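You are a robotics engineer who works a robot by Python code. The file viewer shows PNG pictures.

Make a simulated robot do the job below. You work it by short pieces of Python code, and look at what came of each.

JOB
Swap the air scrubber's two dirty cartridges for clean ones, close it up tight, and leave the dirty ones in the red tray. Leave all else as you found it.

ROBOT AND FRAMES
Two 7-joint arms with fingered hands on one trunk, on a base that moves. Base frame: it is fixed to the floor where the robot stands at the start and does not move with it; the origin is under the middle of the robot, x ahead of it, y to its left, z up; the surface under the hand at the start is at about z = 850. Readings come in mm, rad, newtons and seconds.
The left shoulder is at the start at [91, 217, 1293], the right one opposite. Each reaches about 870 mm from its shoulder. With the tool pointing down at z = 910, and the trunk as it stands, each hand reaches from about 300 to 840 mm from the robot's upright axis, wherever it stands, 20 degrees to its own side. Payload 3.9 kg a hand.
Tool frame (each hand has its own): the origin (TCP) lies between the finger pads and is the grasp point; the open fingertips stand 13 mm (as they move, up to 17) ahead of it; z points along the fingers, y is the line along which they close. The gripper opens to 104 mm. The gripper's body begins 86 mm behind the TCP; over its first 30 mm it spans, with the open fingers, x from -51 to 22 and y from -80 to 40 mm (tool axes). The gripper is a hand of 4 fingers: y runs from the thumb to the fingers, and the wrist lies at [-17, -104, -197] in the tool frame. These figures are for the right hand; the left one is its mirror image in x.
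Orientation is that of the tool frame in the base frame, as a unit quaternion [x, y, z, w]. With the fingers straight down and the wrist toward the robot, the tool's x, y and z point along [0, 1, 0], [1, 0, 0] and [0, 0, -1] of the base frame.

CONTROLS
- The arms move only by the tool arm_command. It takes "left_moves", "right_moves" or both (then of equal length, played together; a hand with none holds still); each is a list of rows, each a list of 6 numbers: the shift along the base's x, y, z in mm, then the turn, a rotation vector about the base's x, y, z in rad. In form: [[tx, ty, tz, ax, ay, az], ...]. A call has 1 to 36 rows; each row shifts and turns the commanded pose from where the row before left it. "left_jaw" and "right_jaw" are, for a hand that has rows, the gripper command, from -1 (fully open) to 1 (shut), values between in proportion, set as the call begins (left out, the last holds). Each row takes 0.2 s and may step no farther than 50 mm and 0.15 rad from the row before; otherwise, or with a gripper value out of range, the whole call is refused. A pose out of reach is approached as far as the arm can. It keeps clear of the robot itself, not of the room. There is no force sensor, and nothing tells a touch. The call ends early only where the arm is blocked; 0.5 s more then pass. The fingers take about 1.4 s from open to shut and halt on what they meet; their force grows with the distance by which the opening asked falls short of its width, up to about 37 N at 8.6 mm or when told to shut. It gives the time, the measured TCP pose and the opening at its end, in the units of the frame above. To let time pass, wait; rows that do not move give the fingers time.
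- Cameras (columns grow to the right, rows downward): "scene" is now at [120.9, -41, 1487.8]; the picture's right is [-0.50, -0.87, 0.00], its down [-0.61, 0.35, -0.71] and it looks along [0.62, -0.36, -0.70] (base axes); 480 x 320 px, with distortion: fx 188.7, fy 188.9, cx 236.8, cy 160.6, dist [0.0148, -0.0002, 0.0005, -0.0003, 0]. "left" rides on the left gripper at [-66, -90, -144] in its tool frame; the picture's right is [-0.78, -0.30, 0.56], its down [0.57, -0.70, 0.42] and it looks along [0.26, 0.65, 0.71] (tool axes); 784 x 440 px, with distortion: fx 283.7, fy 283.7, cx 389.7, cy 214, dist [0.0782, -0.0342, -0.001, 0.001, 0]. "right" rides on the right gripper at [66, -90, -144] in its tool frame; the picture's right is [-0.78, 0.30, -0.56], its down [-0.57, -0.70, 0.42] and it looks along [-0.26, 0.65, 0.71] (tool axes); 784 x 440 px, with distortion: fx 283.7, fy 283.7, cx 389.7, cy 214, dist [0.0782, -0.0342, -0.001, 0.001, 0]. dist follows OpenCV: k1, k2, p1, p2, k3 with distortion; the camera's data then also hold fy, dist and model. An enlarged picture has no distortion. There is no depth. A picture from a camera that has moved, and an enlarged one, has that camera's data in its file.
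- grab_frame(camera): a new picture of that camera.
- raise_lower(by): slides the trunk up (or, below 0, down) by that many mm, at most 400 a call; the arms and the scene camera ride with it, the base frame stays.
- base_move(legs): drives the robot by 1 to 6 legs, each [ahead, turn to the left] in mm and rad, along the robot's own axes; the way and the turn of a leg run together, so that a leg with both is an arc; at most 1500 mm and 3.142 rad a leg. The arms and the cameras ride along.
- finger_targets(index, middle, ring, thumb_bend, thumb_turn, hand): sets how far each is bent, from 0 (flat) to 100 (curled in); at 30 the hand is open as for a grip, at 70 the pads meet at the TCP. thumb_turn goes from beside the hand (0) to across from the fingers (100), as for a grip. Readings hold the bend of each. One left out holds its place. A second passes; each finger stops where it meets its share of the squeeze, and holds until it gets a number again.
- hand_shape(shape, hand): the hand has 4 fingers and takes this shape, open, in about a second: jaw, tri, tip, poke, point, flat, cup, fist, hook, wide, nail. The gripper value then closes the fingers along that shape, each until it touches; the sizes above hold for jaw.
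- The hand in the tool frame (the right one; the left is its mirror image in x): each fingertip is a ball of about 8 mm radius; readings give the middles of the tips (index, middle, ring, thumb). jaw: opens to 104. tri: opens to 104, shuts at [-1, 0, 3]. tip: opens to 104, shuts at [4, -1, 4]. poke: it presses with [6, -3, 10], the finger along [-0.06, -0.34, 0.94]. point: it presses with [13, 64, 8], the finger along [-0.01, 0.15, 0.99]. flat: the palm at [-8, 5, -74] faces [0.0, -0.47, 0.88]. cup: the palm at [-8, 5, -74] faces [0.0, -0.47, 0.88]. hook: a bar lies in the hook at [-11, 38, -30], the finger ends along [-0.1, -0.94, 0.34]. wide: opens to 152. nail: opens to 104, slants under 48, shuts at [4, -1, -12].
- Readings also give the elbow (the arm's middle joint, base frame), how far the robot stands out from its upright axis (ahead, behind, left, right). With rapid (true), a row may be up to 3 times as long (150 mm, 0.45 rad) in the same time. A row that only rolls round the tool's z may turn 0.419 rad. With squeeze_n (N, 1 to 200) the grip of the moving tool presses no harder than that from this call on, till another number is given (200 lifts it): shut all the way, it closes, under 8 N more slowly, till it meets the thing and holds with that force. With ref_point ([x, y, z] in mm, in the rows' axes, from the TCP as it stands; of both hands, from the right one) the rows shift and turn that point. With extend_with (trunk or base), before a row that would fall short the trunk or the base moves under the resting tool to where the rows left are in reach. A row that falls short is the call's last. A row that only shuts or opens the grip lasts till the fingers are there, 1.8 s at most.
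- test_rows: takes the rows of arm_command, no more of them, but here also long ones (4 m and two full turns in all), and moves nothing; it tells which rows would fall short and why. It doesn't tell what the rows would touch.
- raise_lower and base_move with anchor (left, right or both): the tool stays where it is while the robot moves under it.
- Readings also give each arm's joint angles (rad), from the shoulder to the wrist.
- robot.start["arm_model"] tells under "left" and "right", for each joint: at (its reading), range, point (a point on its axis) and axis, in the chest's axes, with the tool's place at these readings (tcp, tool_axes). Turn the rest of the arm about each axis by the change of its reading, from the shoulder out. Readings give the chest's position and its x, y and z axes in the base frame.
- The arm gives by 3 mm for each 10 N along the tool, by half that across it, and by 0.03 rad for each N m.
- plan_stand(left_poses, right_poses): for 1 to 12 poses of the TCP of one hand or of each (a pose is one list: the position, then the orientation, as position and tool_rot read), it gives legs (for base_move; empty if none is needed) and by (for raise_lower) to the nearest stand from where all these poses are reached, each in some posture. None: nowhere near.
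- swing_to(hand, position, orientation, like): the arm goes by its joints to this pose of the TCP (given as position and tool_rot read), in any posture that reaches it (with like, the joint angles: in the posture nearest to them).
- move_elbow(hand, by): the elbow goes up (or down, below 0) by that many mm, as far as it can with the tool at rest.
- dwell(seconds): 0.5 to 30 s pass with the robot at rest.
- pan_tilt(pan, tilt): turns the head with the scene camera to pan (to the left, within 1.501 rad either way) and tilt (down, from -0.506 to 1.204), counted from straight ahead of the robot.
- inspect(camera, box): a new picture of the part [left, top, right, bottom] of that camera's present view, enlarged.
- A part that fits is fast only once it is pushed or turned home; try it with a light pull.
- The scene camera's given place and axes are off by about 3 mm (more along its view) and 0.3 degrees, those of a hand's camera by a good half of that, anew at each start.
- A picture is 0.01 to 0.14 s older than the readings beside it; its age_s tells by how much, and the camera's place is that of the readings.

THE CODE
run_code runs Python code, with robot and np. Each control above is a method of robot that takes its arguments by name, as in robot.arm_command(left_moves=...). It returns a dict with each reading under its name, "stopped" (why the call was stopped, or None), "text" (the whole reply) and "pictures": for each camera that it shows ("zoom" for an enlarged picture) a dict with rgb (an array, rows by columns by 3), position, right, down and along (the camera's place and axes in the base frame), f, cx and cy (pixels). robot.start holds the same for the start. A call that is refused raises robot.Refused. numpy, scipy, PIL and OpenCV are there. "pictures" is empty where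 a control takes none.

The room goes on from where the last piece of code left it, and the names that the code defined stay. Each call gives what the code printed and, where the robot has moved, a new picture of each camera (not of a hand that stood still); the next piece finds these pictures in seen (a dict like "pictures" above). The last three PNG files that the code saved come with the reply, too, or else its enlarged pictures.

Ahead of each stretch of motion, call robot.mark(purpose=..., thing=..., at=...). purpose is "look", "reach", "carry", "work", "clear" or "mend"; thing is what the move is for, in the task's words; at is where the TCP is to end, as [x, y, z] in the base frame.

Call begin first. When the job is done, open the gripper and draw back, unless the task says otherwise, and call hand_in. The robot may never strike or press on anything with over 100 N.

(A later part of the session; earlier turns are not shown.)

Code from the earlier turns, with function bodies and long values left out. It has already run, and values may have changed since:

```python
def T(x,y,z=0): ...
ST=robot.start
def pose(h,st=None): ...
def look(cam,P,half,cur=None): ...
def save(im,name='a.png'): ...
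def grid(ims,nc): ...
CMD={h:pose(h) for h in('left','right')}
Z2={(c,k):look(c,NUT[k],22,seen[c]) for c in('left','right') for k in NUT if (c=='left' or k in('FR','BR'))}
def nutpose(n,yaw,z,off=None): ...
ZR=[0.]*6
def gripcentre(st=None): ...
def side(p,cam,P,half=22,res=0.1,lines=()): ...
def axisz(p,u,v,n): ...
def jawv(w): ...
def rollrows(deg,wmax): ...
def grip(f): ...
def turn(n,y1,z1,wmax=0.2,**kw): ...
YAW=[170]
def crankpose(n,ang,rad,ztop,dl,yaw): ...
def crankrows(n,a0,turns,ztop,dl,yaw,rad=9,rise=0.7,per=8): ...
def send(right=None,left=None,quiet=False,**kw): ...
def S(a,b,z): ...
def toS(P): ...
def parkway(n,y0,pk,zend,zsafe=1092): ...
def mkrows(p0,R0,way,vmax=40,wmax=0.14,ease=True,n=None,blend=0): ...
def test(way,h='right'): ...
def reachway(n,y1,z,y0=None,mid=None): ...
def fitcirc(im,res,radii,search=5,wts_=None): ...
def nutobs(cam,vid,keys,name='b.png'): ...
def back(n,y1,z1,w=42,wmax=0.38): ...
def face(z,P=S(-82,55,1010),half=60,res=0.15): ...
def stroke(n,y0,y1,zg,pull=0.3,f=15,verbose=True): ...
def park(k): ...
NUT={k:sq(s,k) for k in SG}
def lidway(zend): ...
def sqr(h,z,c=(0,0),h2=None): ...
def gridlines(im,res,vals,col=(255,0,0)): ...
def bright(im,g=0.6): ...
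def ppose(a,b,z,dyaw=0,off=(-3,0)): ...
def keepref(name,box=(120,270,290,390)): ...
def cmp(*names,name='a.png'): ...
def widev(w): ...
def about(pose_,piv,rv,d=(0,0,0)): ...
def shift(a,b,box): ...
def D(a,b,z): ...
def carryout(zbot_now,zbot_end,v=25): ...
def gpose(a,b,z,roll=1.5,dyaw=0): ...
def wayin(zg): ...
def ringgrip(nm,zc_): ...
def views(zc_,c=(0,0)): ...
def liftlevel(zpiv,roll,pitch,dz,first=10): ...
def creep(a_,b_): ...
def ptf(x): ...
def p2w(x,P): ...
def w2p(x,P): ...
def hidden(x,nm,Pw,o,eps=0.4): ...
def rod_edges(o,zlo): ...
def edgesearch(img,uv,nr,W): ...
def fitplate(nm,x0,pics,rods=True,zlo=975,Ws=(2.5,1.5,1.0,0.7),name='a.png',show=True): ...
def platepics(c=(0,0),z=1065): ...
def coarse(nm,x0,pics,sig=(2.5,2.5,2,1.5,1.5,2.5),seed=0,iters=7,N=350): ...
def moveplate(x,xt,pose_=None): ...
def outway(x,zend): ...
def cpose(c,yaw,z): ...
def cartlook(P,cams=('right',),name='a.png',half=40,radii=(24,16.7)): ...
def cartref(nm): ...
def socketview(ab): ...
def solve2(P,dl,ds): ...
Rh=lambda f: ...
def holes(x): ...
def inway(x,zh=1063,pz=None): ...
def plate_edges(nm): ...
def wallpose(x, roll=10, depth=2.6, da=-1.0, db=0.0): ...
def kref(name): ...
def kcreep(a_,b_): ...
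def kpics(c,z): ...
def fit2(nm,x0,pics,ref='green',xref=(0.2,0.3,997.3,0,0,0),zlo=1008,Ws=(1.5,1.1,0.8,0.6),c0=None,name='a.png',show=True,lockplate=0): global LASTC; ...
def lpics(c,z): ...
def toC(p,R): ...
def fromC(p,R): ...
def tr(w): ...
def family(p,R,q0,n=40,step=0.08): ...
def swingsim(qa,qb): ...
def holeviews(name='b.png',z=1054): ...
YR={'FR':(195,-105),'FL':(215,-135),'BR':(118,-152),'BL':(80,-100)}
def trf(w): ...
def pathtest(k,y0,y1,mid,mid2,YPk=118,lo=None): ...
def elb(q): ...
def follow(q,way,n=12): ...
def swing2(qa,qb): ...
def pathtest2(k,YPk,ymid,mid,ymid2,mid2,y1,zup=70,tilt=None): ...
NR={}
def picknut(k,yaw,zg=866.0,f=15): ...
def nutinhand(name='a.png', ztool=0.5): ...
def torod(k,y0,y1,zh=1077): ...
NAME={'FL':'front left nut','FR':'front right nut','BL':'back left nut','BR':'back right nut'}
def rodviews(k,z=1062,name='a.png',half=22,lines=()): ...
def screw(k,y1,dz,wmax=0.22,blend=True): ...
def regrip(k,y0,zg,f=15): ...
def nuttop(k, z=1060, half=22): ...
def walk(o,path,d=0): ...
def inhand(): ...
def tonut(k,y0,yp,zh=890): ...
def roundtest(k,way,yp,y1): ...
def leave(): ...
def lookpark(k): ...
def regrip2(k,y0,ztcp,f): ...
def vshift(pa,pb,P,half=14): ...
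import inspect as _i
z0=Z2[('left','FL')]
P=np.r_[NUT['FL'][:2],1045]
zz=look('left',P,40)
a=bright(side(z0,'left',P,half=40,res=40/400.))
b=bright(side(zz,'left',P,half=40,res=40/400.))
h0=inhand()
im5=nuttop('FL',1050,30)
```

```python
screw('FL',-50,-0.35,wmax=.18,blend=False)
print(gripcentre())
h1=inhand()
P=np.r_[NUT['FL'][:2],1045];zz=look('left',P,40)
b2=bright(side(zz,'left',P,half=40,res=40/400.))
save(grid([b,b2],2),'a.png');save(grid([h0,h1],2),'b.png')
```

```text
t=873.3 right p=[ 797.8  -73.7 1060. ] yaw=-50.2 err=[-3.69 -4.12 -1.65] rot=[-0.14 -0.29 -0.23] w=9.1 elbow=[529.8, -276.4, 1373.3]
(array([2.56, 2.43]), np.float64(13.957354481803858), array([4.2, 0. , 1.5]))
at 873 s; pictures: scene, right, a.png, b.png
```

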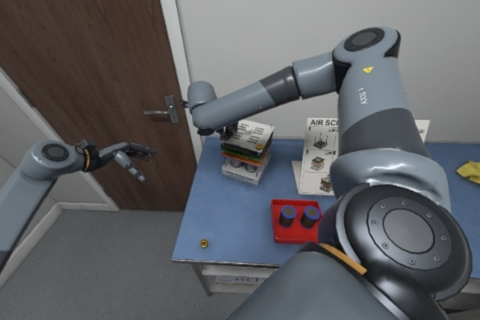

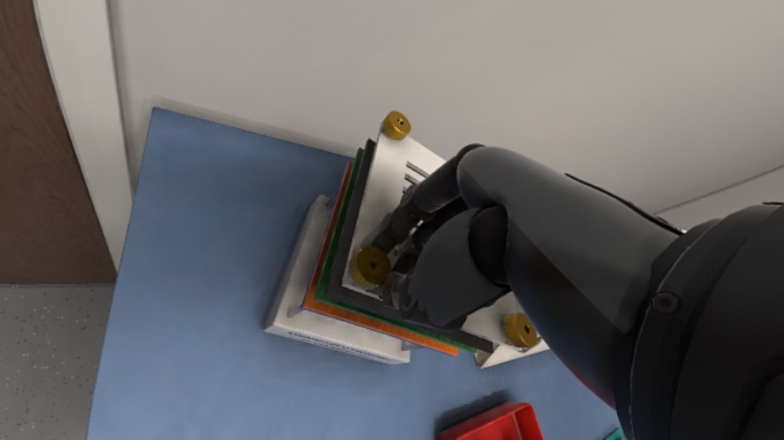

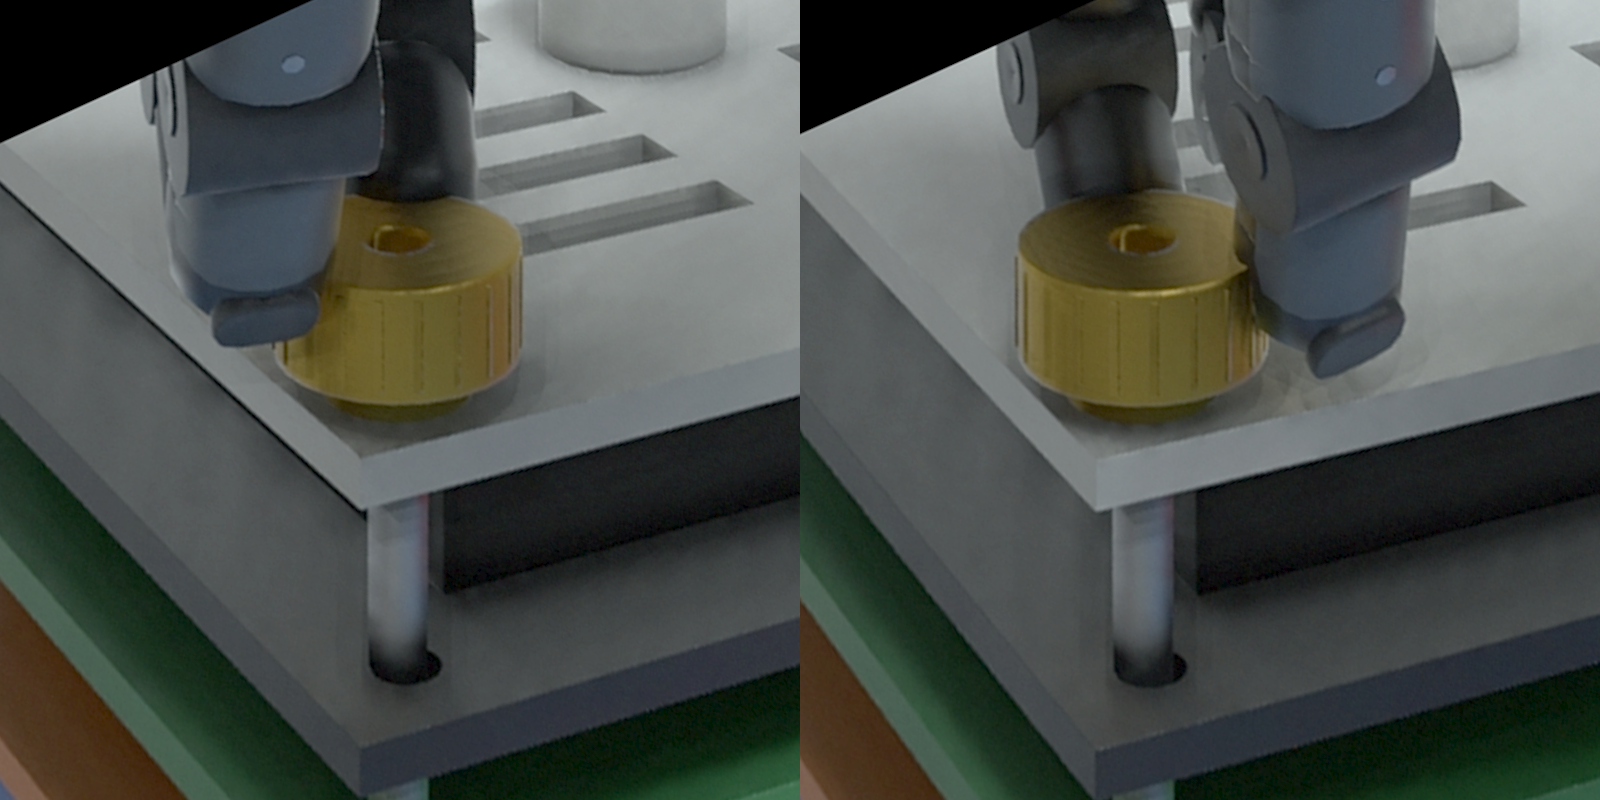

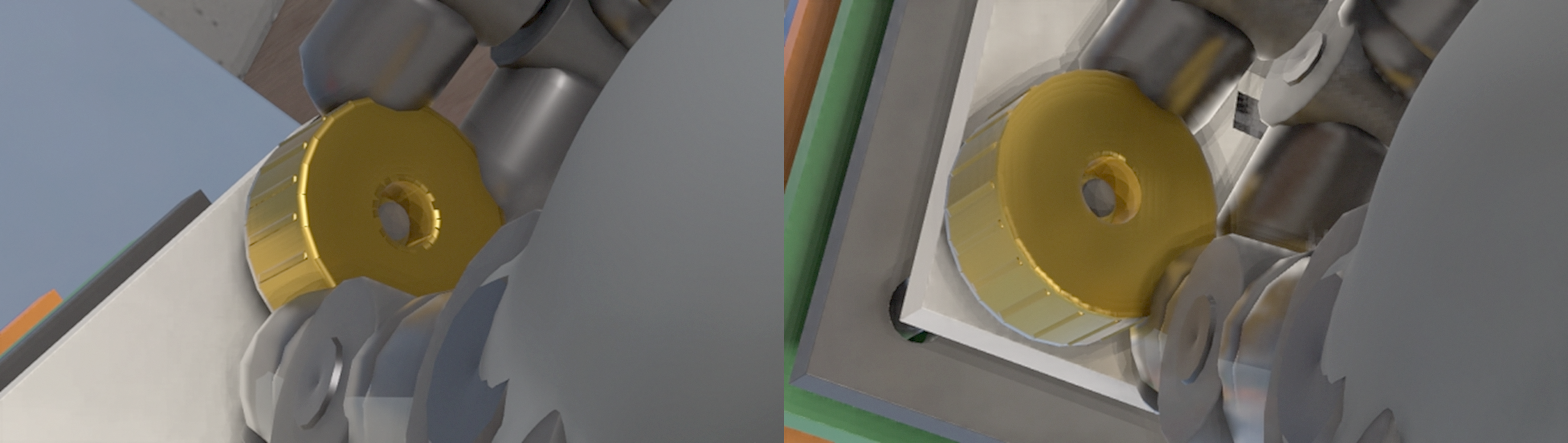

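```python
OFF=np.array([-0.7,0.7,0.])
kprev='FL';k='BR';yp=112
robot.mark(purpose='clear',thing=NAME[kprev],at=[float(v) for v in np.r_[CMD['right'][0][:2],1096]])
keep=CMD['right'];CMD['right']=(keep[0]+[0,0,4.3],keep[1])
way=tonut(k,YAW[0],yp)
CMD['right']=keep
t=roundtest(k,way,yp,118);print(t,YAW,[np.round(w[0]) for w in way])
```

```text
OK [-50] [array([ 801.,  -70., 1080.]), array([ 801.,  -70., 1096.]), array([ 748.,  -61., 1094.]), array([ 694.,  -52., 1092.]), array([515.,  68., 940.]), array([515.,  68., 890.])]
at 873 s; pictures: scene
```

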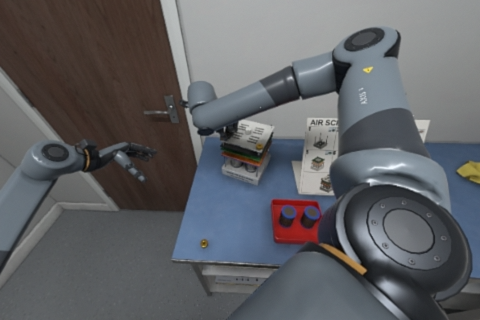

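```python
send(right=[[0,0,0.3,0,0,0],[0,0,1.0,0,0,0],[0,0,1.0,0,0,0],[0,0,2,0,0,0]],right_jaw=jawv(48))
way=tonut(k,YAW[0],yp)
robot.mark(purpose='reach',thing=NAME[k],at=[float(v) for v in nutpose(NR[k],yp,866)[0]])
send(right=mkrows(*CMD['right'],way,40,0.149,True,blend=0.6),right_jaw=jawv(44));YAW[0]=yp
im,d=lookpark(k)
save(grid([im],1),'a.png')
save(grid([nuttop(kk,z=1055) for kk in('FR','FL','BR','BL')],4),'b.png')
```

```text
t=875.2 right p=[ 801.9  -68.8 1064.8] yaw=-49.9 err=[ 0.41  0.78 -1.15] rot=[-0.07 -0.15  0.13] w=48.1 elbow=[530.2, -278.6, 1373.3]
t=880.7 right p=[515.7  68.2 891.2] yaw=111.9 err=[0.99 0.09 1.2 ] rot=[ 0.   0.  -0.1] w=44.1 elbow=[542.8, -278.1, 1329.5]
BR [-0.16 -0.8 ]
at 881 s; pictures: scene, right, a.png, b.png
```

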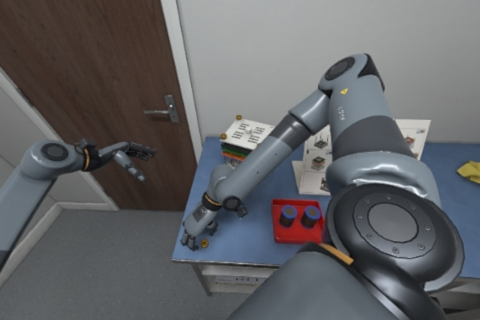

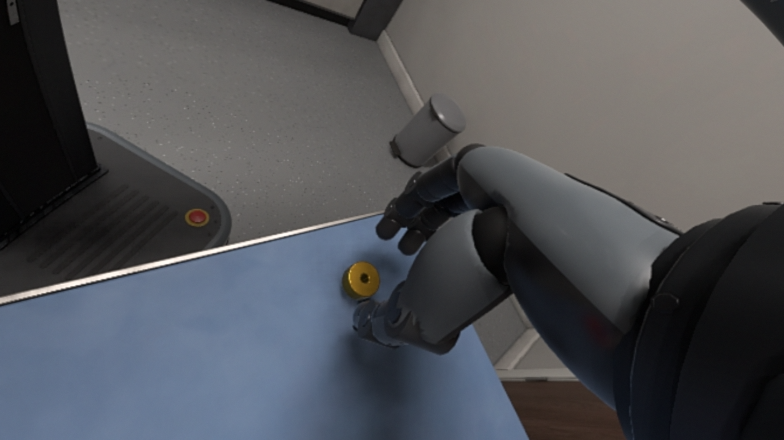

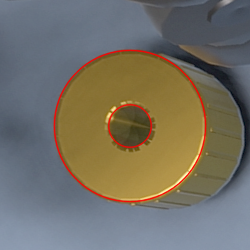

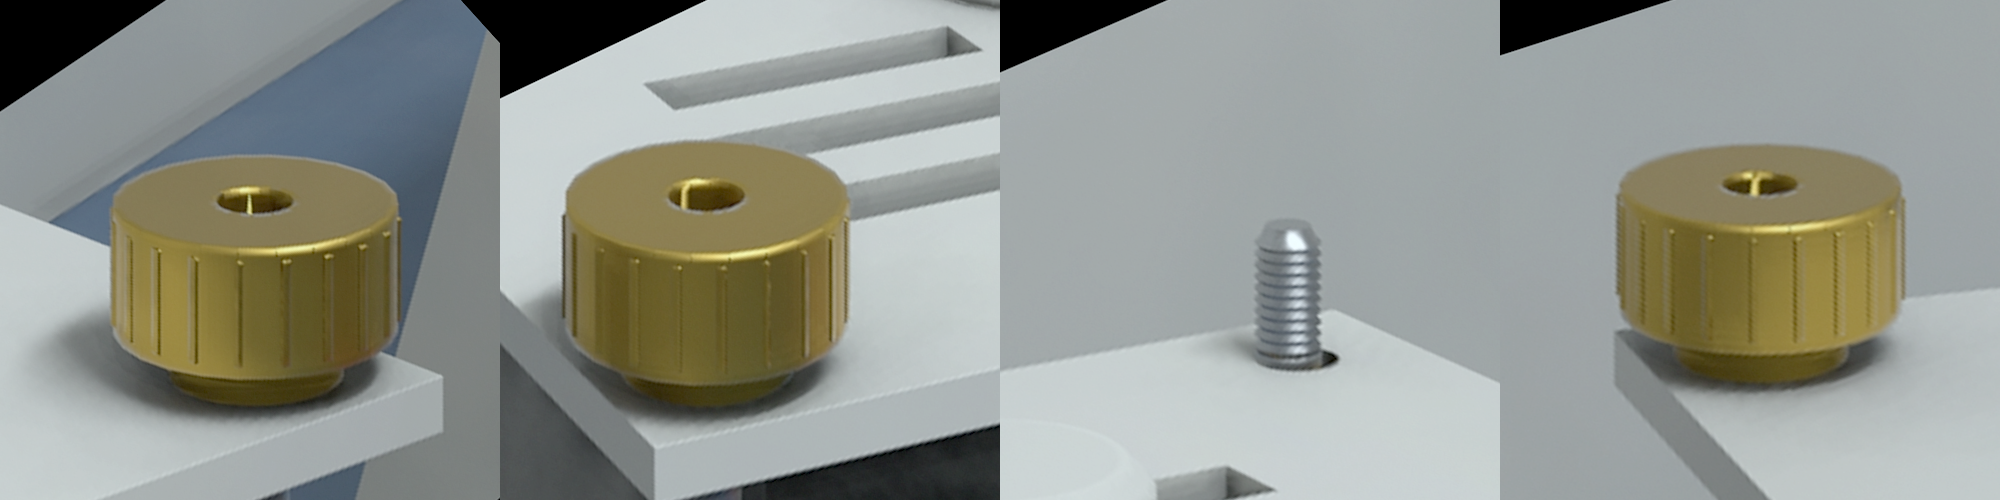

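```python
NR[k]+=[d[0],d[1],0]
ims=[]
for kk in('FR','FL','BR','BL'):
    P=np.r_[NUT[kk][:2],1055];zz=look('scene',P,22);ims.append(bright(side(zz,'scene',P,half=22,res=22/250.)))
save(grid(ims,4),'a.png')
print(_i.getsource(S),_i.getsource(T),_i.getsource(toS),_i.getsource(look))
```

```text
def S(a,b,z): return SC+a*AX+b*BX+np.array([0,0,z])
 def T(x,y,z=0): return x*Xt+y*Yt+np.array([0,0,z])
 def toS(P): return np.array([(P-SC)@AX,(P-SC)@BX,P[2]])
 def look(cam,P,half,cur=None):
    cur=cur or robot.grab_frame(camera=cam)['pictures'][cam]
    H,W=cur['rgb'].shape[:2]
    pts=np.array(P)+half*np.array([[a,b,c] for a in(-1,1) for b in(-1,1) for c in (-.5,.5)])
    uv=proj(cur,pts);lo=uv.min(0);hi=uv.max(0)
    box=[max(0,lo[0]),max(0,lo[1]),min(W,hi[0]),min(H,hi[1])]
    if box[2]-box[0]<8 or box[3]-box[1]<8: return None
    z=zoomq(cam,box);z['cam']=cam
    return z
at 881 s; pictures: a.png
```

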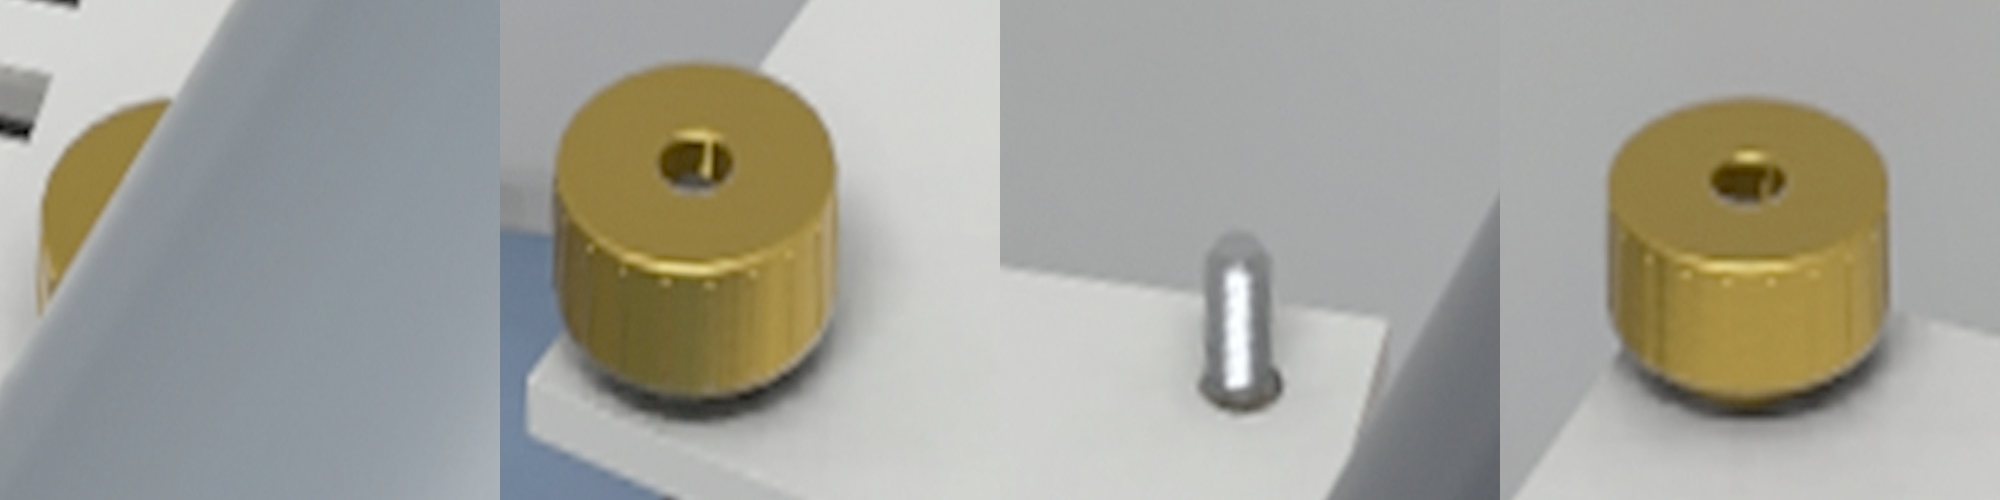

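```python
obs={'FR':(6,-68.5),'FL':(-43,-53.5),'BR':(39,-11.5),'BL':(10.5,-1.5)}
new={kk:NUT[kk]+solve2(NUT[kk],a*0.088,b_*0.088) for kk,(a,b_) in obs.items()}
for kk in new:print(kk,new[kk],new[kk]-NUT[kk])
ks=list(obs);A0=np.array([[802.22,-69.74] if kk=='FL' else NUT[kk][:2] for kk in ks]);B0=np.array([new[kk][:2] for kk in ks])
ca,cb=A0.mean(0),B0.mean(0);H=(A0-ca).T@(B0-cb);th=np.arctan2(H[0,1]-H[1,0],H[0,0]+H[1,1])
Rm=np.array([[np.cos(th),-np.sin(th)],[np.sin(th),np.cos(th)]]);fit=(A0-ca)@Rm.T+cb
print(np.degrees(th),cb-ca,fit-B0)
NUT0={kk:v.copy() for kk,v in NUT.items()}
for kk,f_ in zip(ks,fit):NUT[kk][:2]=0.5*(f_+new[kk][:2])
print(NUT)
picknut(k,yp)
save(grid([inhand()],1),'a.png')
```

```text
FR [ 714.76 -177.46 1061.23] [-1.71  7.36  0.  ]
FL [ 803.88  -65.68 1061.23] [2.08 4.42 0.  ]
BR [ 826.63 -266.97 1061.23] [-4.91  3.6   0.  ]
BL [ 915.84 -154.97 1061.23] [-1.45  0.53  0.  ]
-1.8912413439006683 [-1.6   3.89] [[-0.32 -0.15]
 [ 0.06  0.25]
 [-0.02 -0.15]
 [ 0.28  0.04]]
{'FL': array([ 803.91,  -65.55, 1061.23]), 'FR': array([ 714.6 , -177.54, 1061.23]), 'BL': array([ 915.98, -154.95, 1061.23]), 'BR': array([ 826.63, -267.04, 1061.23])}
t=882.1 right p=[514.2  65.9 865. ] yaw=111.9 err=[-0.35 -1.41 -1.  ] rot=[ 0.   0.  -0.1] w=36.9 elbow=[548.3, -269.8, 1312.2]
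t=883.4 right p=[514.2  65.8 865.1] yaw=111.9 err=[-0.35 -1.51 -0.9 ] rot=[ 0.   0.  -0.1] w=18.0 elbow=[548.3, -269.8, 1312.2]
[[7.1, 13.5, 3.6], [-10.9, 14.4, 4.3], [-30.1, -6.6, -54.0], [0.8, -21.2, 3.0]] (array([-2.73, -2.64]), np.float64(18.895224884510473), array([3.6, 4.3, 3. ]))
at 883 s; pictures: scene, right, a.png
```

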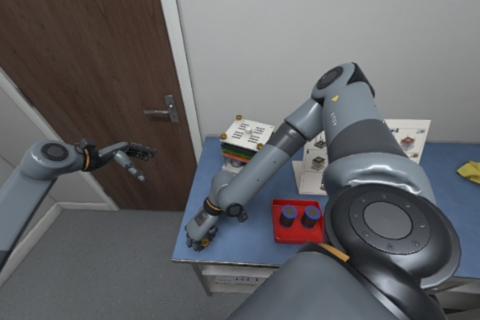

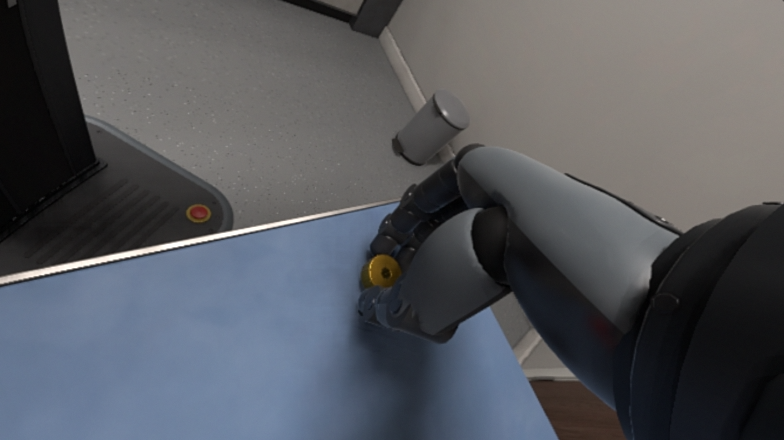

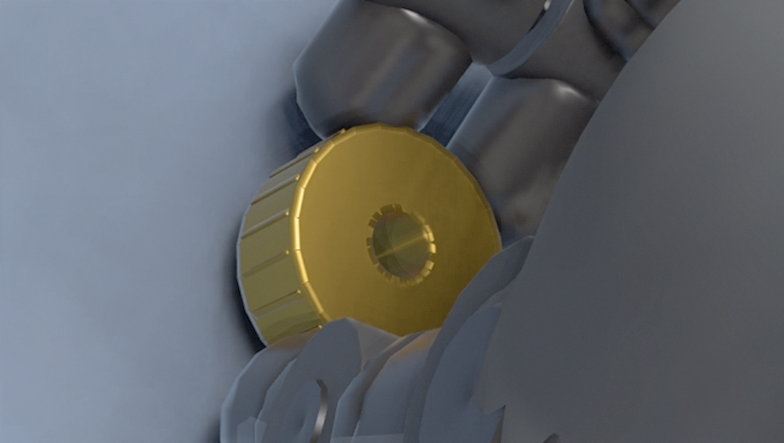

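```python
ystart=118
way=torod(k,yp,ystart,zh=1076.5)
t=tr(way+[nutpose(NUT[k],y,1062) for y in np.linspace(ystart,YR[k][1],5)]);print(t)
assert t=='OK'
robot.mark(purpose='carry',thing=NAME[k],at=[float(v) for v in nutpose(NUT[k],ystart,1067)[0]])
send(right=mkrows(*CMD['right'],way,40,0.149,True,blend=0.6)+[ZR]);YAW[0]=ystart
print(gripcentre())
rodviews(k)
save(grid([inhand()],1),'b.png')
```

```text
OK
t=888.2 right p=[ 826.4 -268.  1075.9] yaw=118.1 err=[ 0.06 -0.01 -0.6 ] rot=[-0.19 -0.17  0.13] w=16.0 elbow=[554.5, -258.6, 1311.0]
(array([-2.67, -1.52]), np.float64(17.916172346304055), array([3.6, 4.3, 3.3]))
Traceback (most recent call last):
  File "code212", line 8, in <module>
    rodviews(k)
    ~~~~~~~~^^^
  File "code175", line 9, in rodviews
    zz=look(cm,P,half);im=bright(side(zz,cm,P,half=half,res=half/250.,lines=lines)).copy();ims.append(im)
  File "code11", line 8, in look
    uv=proj(cur,pts);lo=uv.min(0);hi=uv.max(0)
  File "code4", line 15, in proj
    P=np.atleast_2d(np.array(P,float)); c=(Rm(p)@(P-p['position']).T).T
                                           ~~^^^
TypeError: 'numpy.ndarray' object is not callable
at 888 s; pictures: scene, right
```

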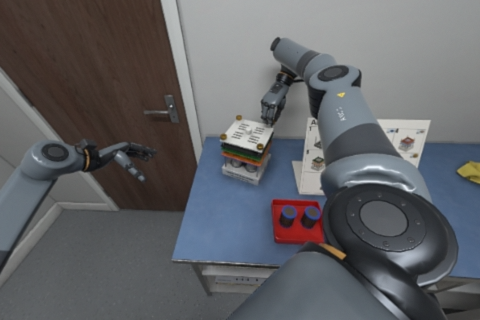

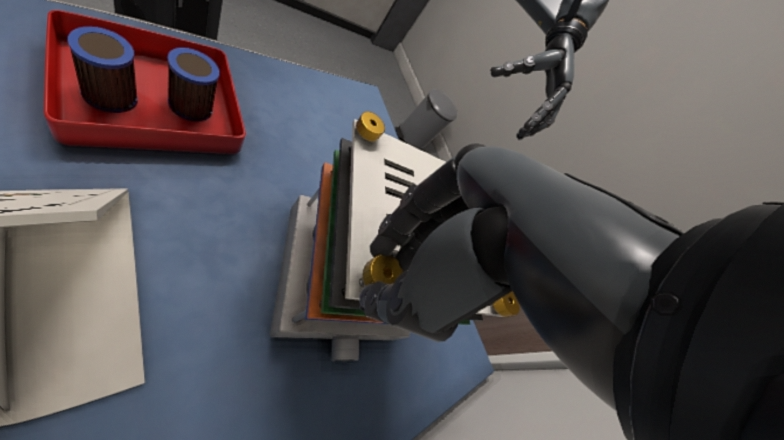

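```python
import linecache,types,dis
src=''.join(linecache.getlines('code4'))
print([l for l in src.split('\n') if 'def Rm' in l])
exec([l for l in src.split('\n') if 'def Rm' in l][0])
mine={'H','A0','B0','ca','cb','th','fit','ks','new','obs','a','b','b2','z0','zz','P','r','g','t','f','f_','h0','h1','keep','ims','cm','d','im','src'}
for nme,fn in list(globals().items()):
    if isinstance(fn,types.FunctionType) and fn.__code__.co_filename.startswith('code'):
        used={i.argval for i in dis.get_instructions(fn) if i.opname=='LOAD_GLOBAL'}
        if used&mine:print(nme,used&mine)
rodviews(k)
save(grid([inhand()],1),'b.png')
```

```text
['def Rm(p):']
Traceback (most recent call last):
  File "code213", line 4, in <module>
    exec([l for l in src.split('\n') if 'def Rm' in l][0])
    ~~~~^^^^^^^^^^^^^^^^^^^^^^^^^^^^^^^^^^^^^^^^^^^^^^^^^^
  File "<string>", line 1
    def Rm(p):
              ^
IndentationError: expected an indented block after function definition on line 1
at 888 s; pictures: none, as the robot has not moved
```

```python
import ast
node=[n_ for n_ in ast.parse(src).body if isinstance(n_,ast.FunctionDef) and n_.name=='Rm'][0]
print(ast.get_source_segment(src,node));exec(ast.get_source_segment(src,node))
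mine={'H','A0','B0','ca','cb','th','fit','ks','new','obs','a','b','b2','z0','zz','P','r','g','t','f','f_','h0','h1','keep','ims','cm','d','im','src','node'}
for nme,fn in list(globals().items()):
    if isinstance(fn,types.FunctionType) and fn.__code__.co_filename.startswith('code'):
        used={i.argval for i in dis.get_instructions(fn) if i.opname=='LOAD_GLOBAL'}
        if used&mine:print(nme,used&mine)
rodviews(k)
save(grid([inhand()],1),'b.png')
```

```text
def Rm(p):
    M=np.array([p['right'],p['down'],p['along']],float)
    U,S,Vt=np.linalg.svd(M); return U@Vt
at 888 s; pictures: a.png, b.png
```

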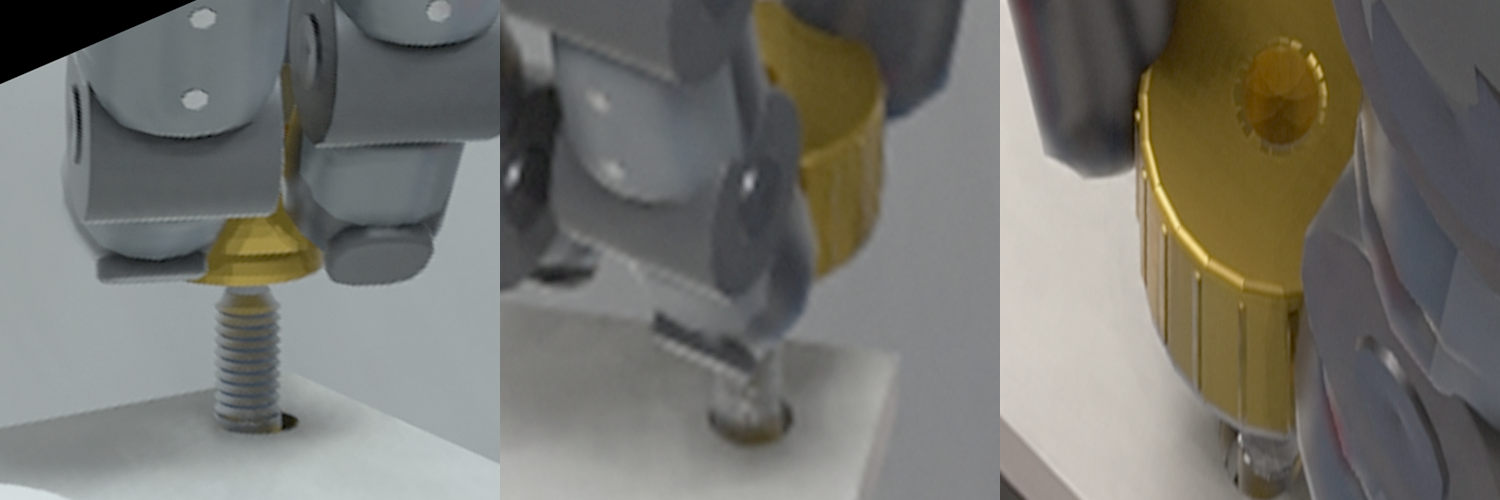

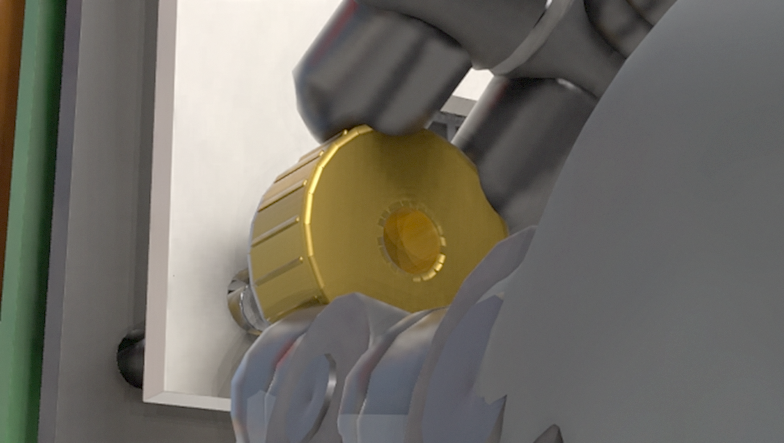

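```python
p_,R_=CMD['right']
tgt=p_+np.array([-0.95,0.3,0])
way=[(tgt+[0,0,-1.0],R_,1.2),(tgt+[0,0,-10.2],R_,2.2)]
send(right=mkrows(p_,R_,way,3,0.1,True)+[ZR])
print(gripcentre())
rodviews(k)
save(grid([inhand()],1),'b.png')
```

```text
t=890.1 right p=[ 825.6 -268.  1065.3] yaw=118.1 err=[ 0.21 -0.31 -1.  ] rot=[-0.22 -0.06  0.13] w=14.3 elbow=[552.8, -259.8, 1306.8]
(array([-1.16, -1.03]), np.float64(15.902914046812178), array([2.6, 2.8, 2.5]))
at 890 s; pictures: scene, right, a.png, b.png
```

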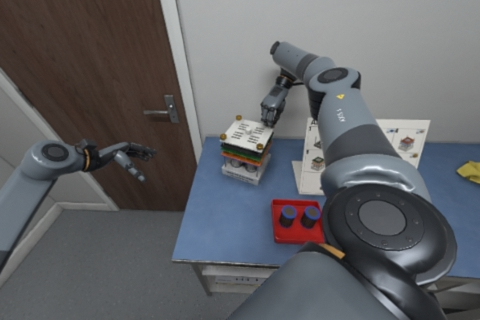

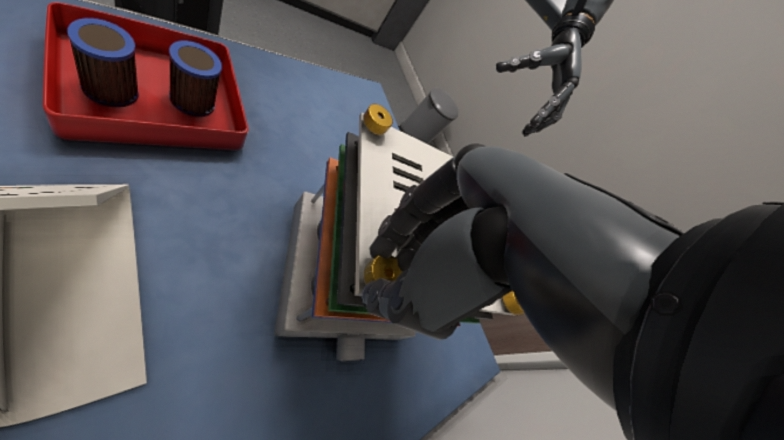

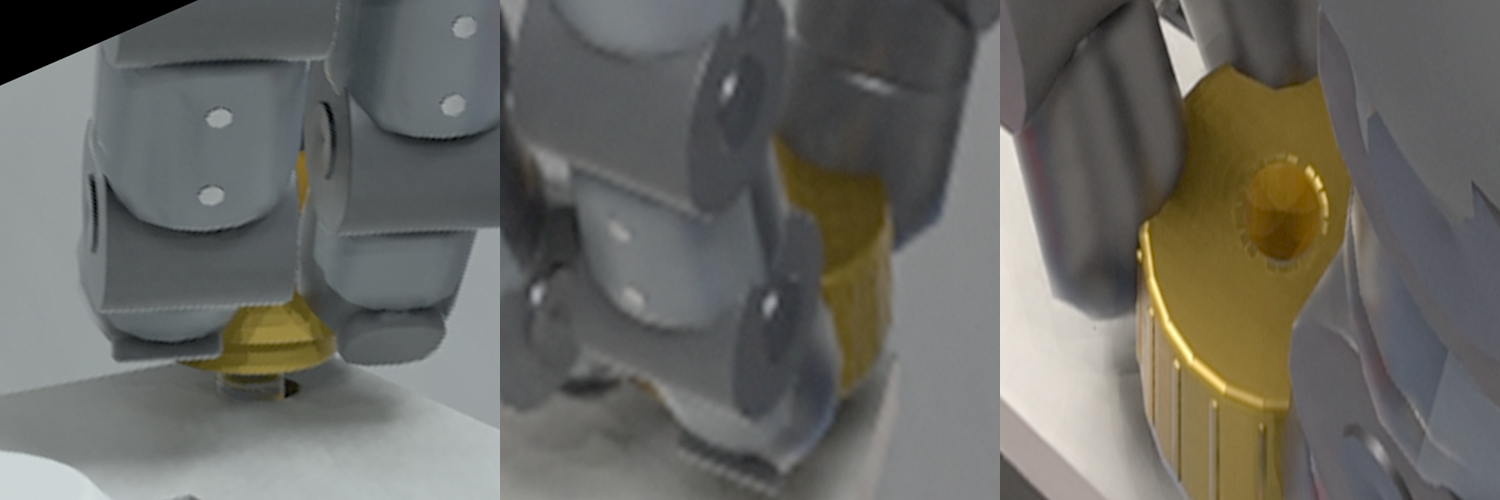

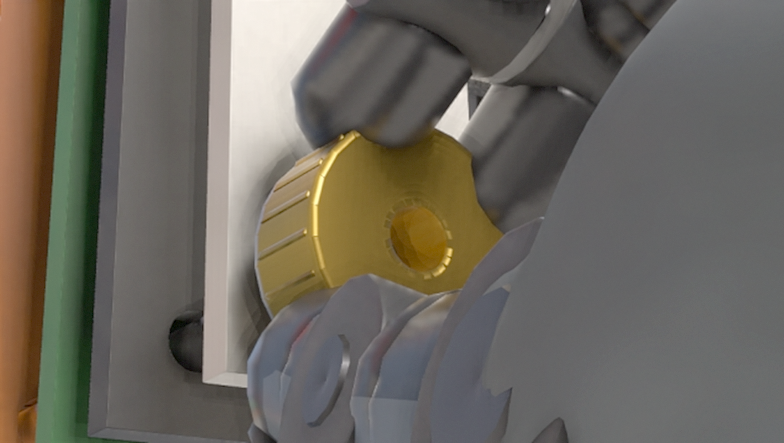

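```python
NUT['BR'][:2]=[826.8,-267.5]
im0=nuttop('BR');h0=inhand()
robot.mark(purpose='work',thing=NAME['BR'],at=[float(v) for v in nutpose(NUT['BR'],-152,1065.2)[0]])
screw('BR',-152,-0.75-0.2)
im1=nuttop('BR');h1=inhand()
print(gripcentre())
save(grid([im0,im1],2),'a.png');save(grid([h0,h1],2),'b.png')
```

```text
t=895.4 right p=[ 828.2 -270.3 1064.7] yaw=-152.0 err=[ 0.45 -2.51 -0.65] rot=[-0.12 -0.2  -0.01] w=12.9 elbow=[562.0, -227.3, 1319.5]
(array([-2.24, -0.16]), np.float64(16.47088291469201), array([4. , 4.4, 1.7]))
at 895 s; pictures: scene, right, a.png, b.png
```

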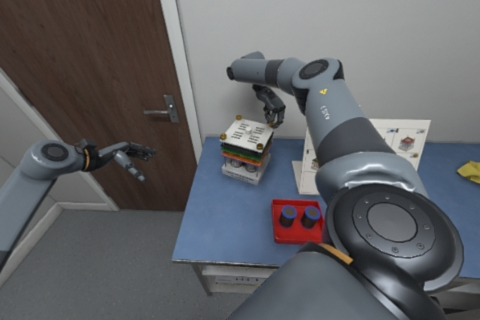

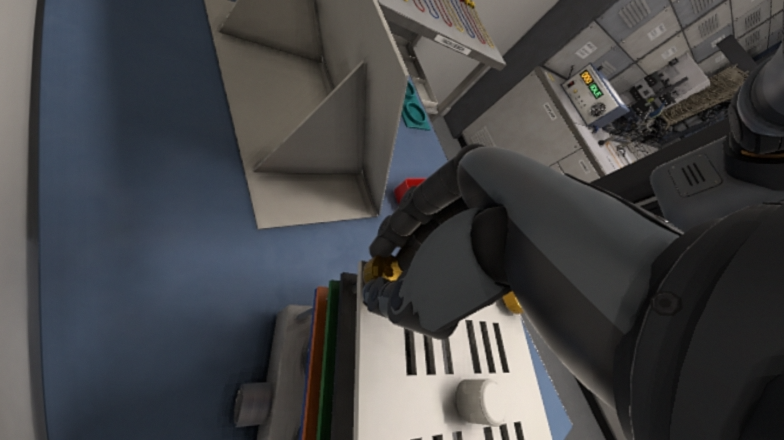

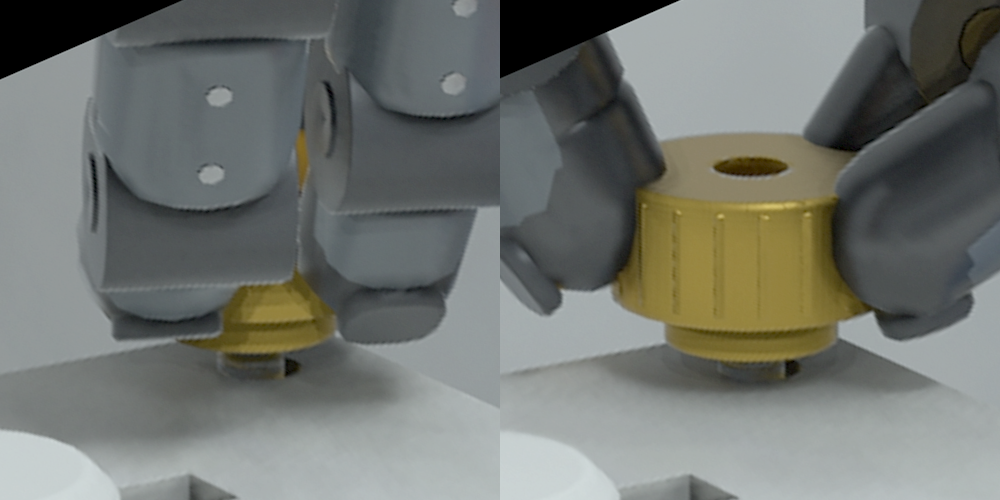

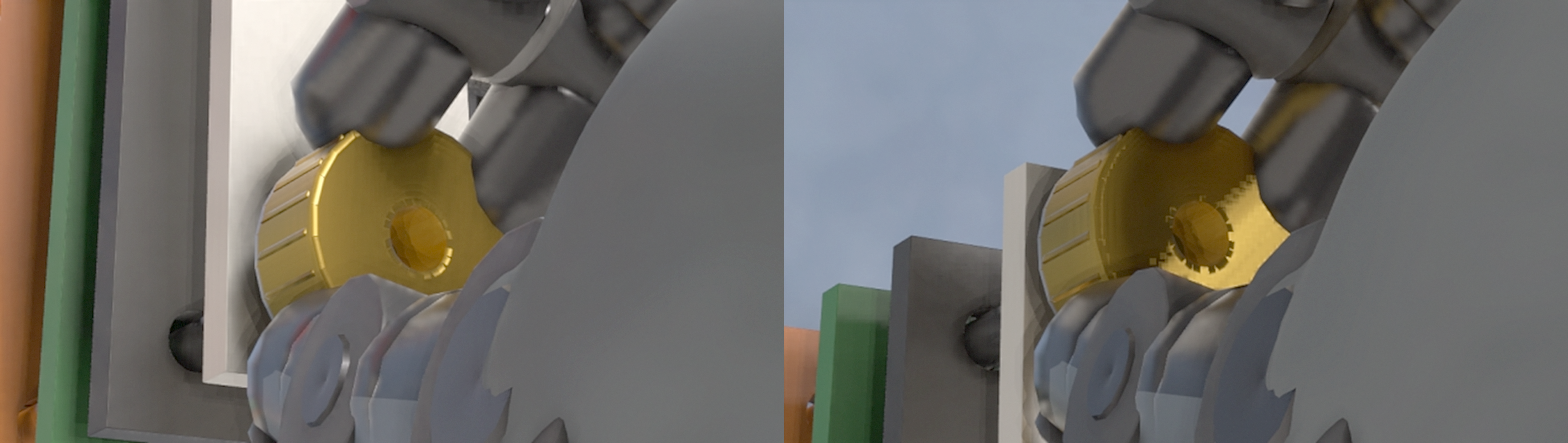

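```python
NUT['BR'][:2]=[827.2,-268.2]
OFF=np.array([-0.5,0.4,0.])
g=regrip2('BR',118,1064.9,15)
screw('BR',-152,-0.75-0.1,wmax=.24,blend=False);print(gripcentre())
im2=nuttop('BR')
g=regrip2('BR',118,1064.1,15)
h0=inhand()
screw('BR',-152,-0.75-0.1,wmax=.24,blend=False);print(gripcentre())
im3=nuttop('BR');h1=inhand()
save(grid([im1,im2,im3],3),'a.png');save(grid([h0,h1],2),'b.png')
```

```text
grip (array([-0.69, -1.11]), np.float64(17.909923300762003), array([4.1, 3.9, 3.7])) [ 826.5 -266.8 1064.9] z err before trim -0.2
t=906.2 right p=[ 827.1 -268.4 1065.6] yaw=-152.3 err=[-0.69  0.05  1.55] rot=[ 0.22  0.14 -0.26] w=15.0 elbow=[564.2, -225.2, 1324.1]
(array([-1.01, -0.6 ]), np.float64(17.308825885398623), array([4.4, 3.9, 3.1]))
grip (array([ 0.68, -1.89]), np.float64(18.034810528263122), array([4.1, 3.6, 2. ])) [ 828.2 -266.9 1065. ] z err before trim 0.8
t=916.8 right p=[ 827.  -266.8 1063.7] yaw=-151.8 err=[-0.79  1.65  0.45] rot=[-0.14  0.22  0.15] w=12.9 elbow=[565.9, -226.2, 1317.5]
(array([ 0.56, -0.99]), np.float64(17.26703573702876), array([4.1, 3.6, 2.5]))
at 917 s; pictures: scene, a.png, b.png
```

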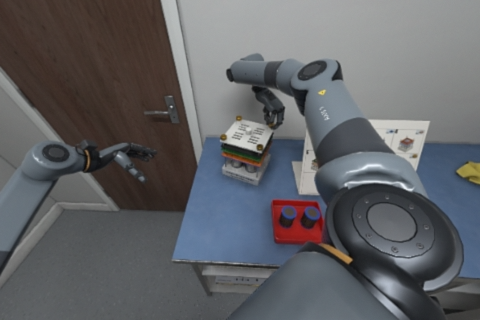

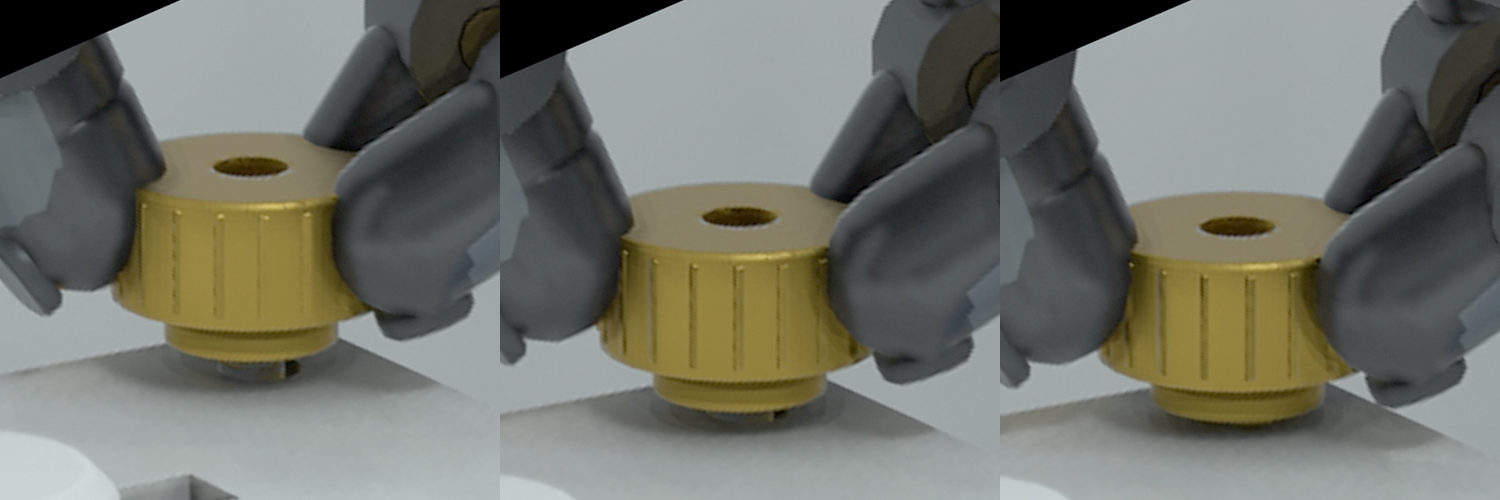

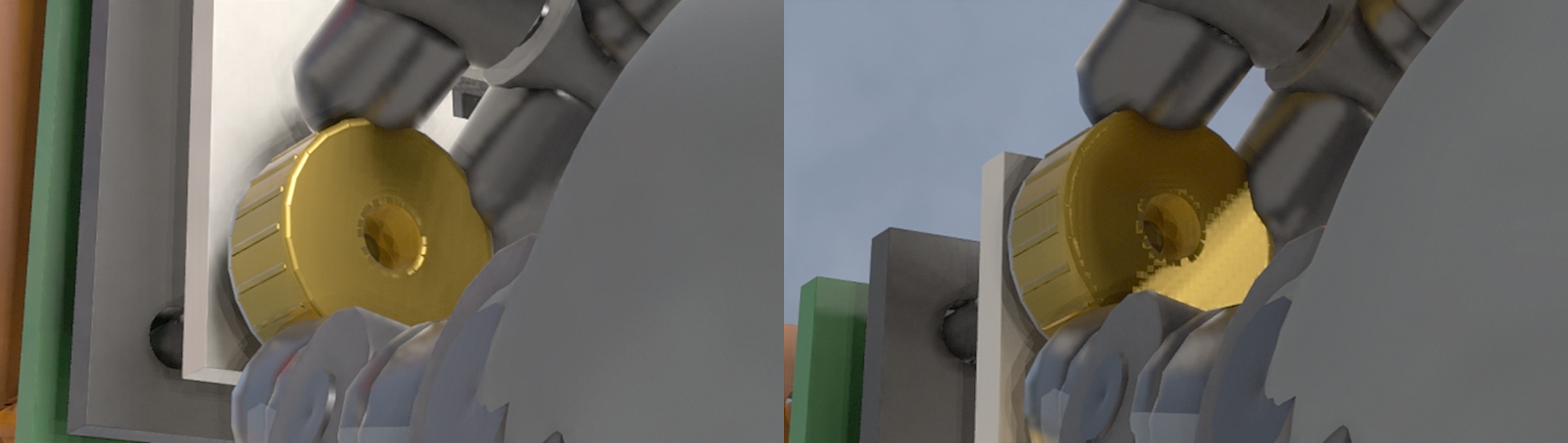

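```python
NUT['BR'][:2]=[827.6,-268.0]
g=regrip2('BR',118,1063.2,15)
screw('BR',-152,-0.75-0.1,wmax=.24,blend=False);print(gripcentre())
im4=nuttop('BR')
g=regrip2('BR',118,1062.2,15)
h0=inhand()
screw('BR',-152,-0.75,wmax=.22,blend=False);print(gripcentre())
im5=nuttop('BR');h1=inhand()
save(grid([im3,im4,im5],3),'a.png');save(grid([h0,h1],2),'b.png')
```

```text
grip (array([-0.19, -0.41]), np.float64(17.691784134487865), array([4.5, 3.7, 2.6])) [ 827.9 -268.3 1064.5] z err before trim 2.2
t=928.3 right p=[ 828.5 -268.1 1061.9] yaw=-152.1 err=[ 0.31  0.15 -0.89] rot=[-0.08 -0.35 -0.1 ] w=15.3 elbow=[566.5, -228.0, 1317.2]
(array([-0.25,  0.36]), np.float64(17.057632664123854), array([4.5, 3.7, 2.2]))
grip (array([0.3, 0.9]), np.float64(17.801887845956113), array([4.3, 3.6, 3.4])) [ 829.  -268.9 1062.7] z err before trim 0.0
t=940.4 right p=[ 829.9 -267.9 1062.8] yaw=-151.5 err=[1.71 0.35 1.35] rot=[0.06 0.1  0.51] w=16.2 elbow=[562.9, -225.0, 1314.4]
(array([0.98, 1.13]), np.float64(17.25118096895582), array([4.3, 3.7, 2.5]))
at 940 s; pictures: scene, a.png, b.png
```

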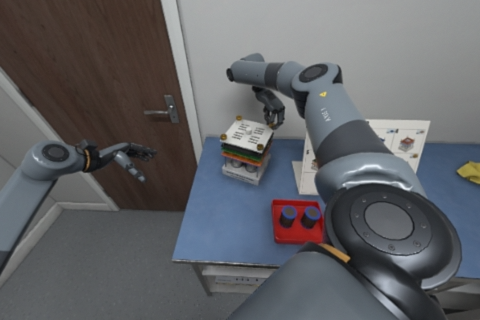

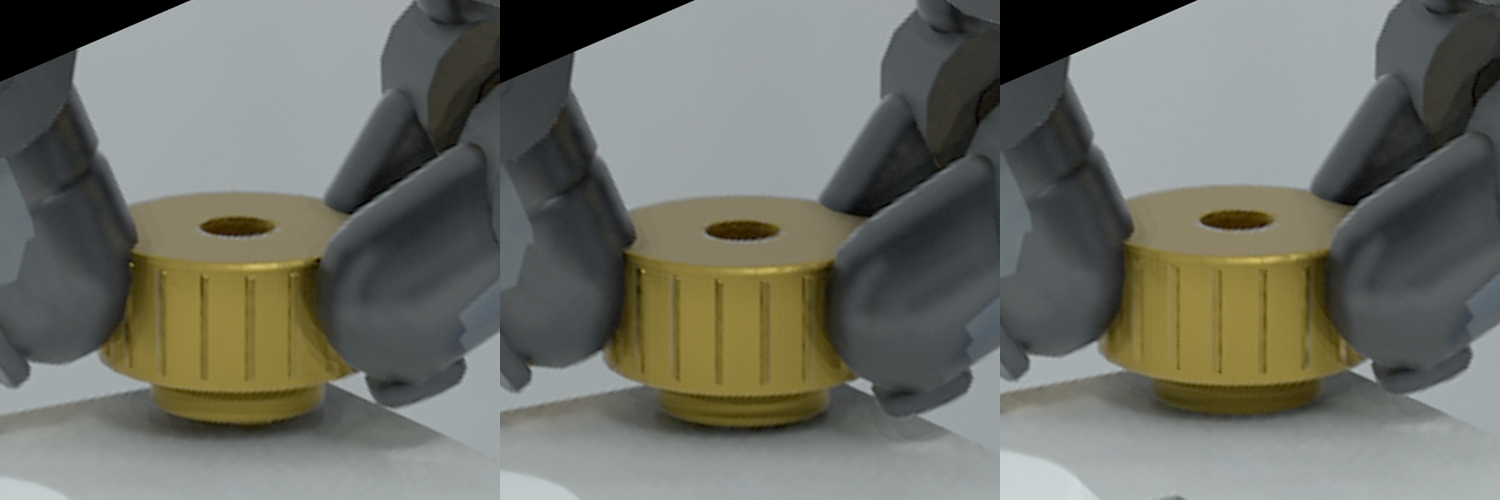

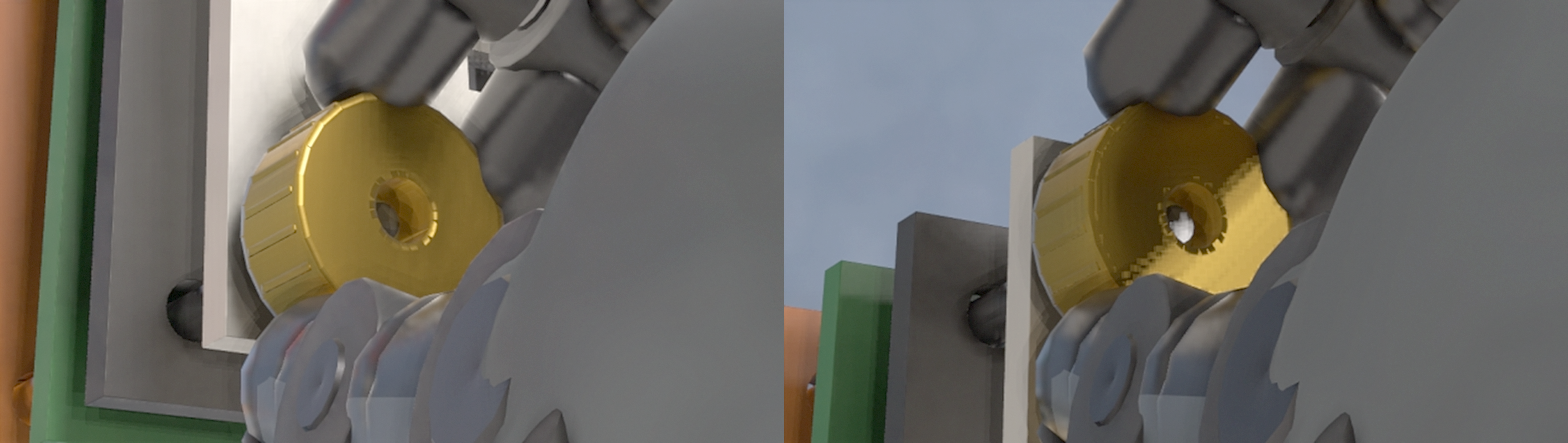

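```python
NUT['BR'][:2]=[828.3,-268.2]
def ribphase(im=None):
    # angle of the nut's ribs in the tool frame, from the hand camera
    return im
def finish(k,steps,step=45,lim=1.6):
    g0=gripcentre()[0];e0=pose('right')[0]-CMD['right'][0];ims=[inhand()]
    for i in range(steps):
        screw(k,YAW[0]-step,-step/360.*0.8,wmax=.2,blend=False)
        g=gripcentre();e=pose('right')[0]-CMD['right'][0];ims.append(inhand())
        print('   ',np.round(g[0]-g0,1),round(g[1],1),np.round(e-e0,1))
        if np.linalg.norm(g[0]-g0)>lim or np.linalg.norm((e-e0)[:2])>2.8 or g[1]<15.8: print('held');break
    return ims
g=regrip2('BR',118,1061.4,15)
ims=finish('BR',2,63)
save(grid([i_[60:400,150:600] for i_ in ims],3),'a.png')
```

```text
grip (array([-0.46,  0.06]), np.float64(17.957540194063093), array([3.7, 4.4, 1.4])) [ 828.6 -269.2 1061.6] z err before trim 0.6
t=949.0 right p=[ 826.5 -268.5 1061.5] yaw=55.4 err=[-1.16 -0.26  0.24] rot=[-0.    0.    0.45] w=14.7 elbow=[442.7, -376.7, 1357.4]
    [-1.2 -0.5] 17.1 [-1.7  0.2  0. ]
t=951.1 right p=[ 827.9 -266.7 1060.6] yaw=-7.5 err=[-0.07  0.95 -0.52] rot=[-0.43 -0.38  0.46] w=14.7 elbow=[407.2, -393.7, 1361.2]
    [-1.9 -0.1] 17.3 [-0.6  1.4 -0.7]
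held
at 951 s; pictures: scene, right, a.png
```

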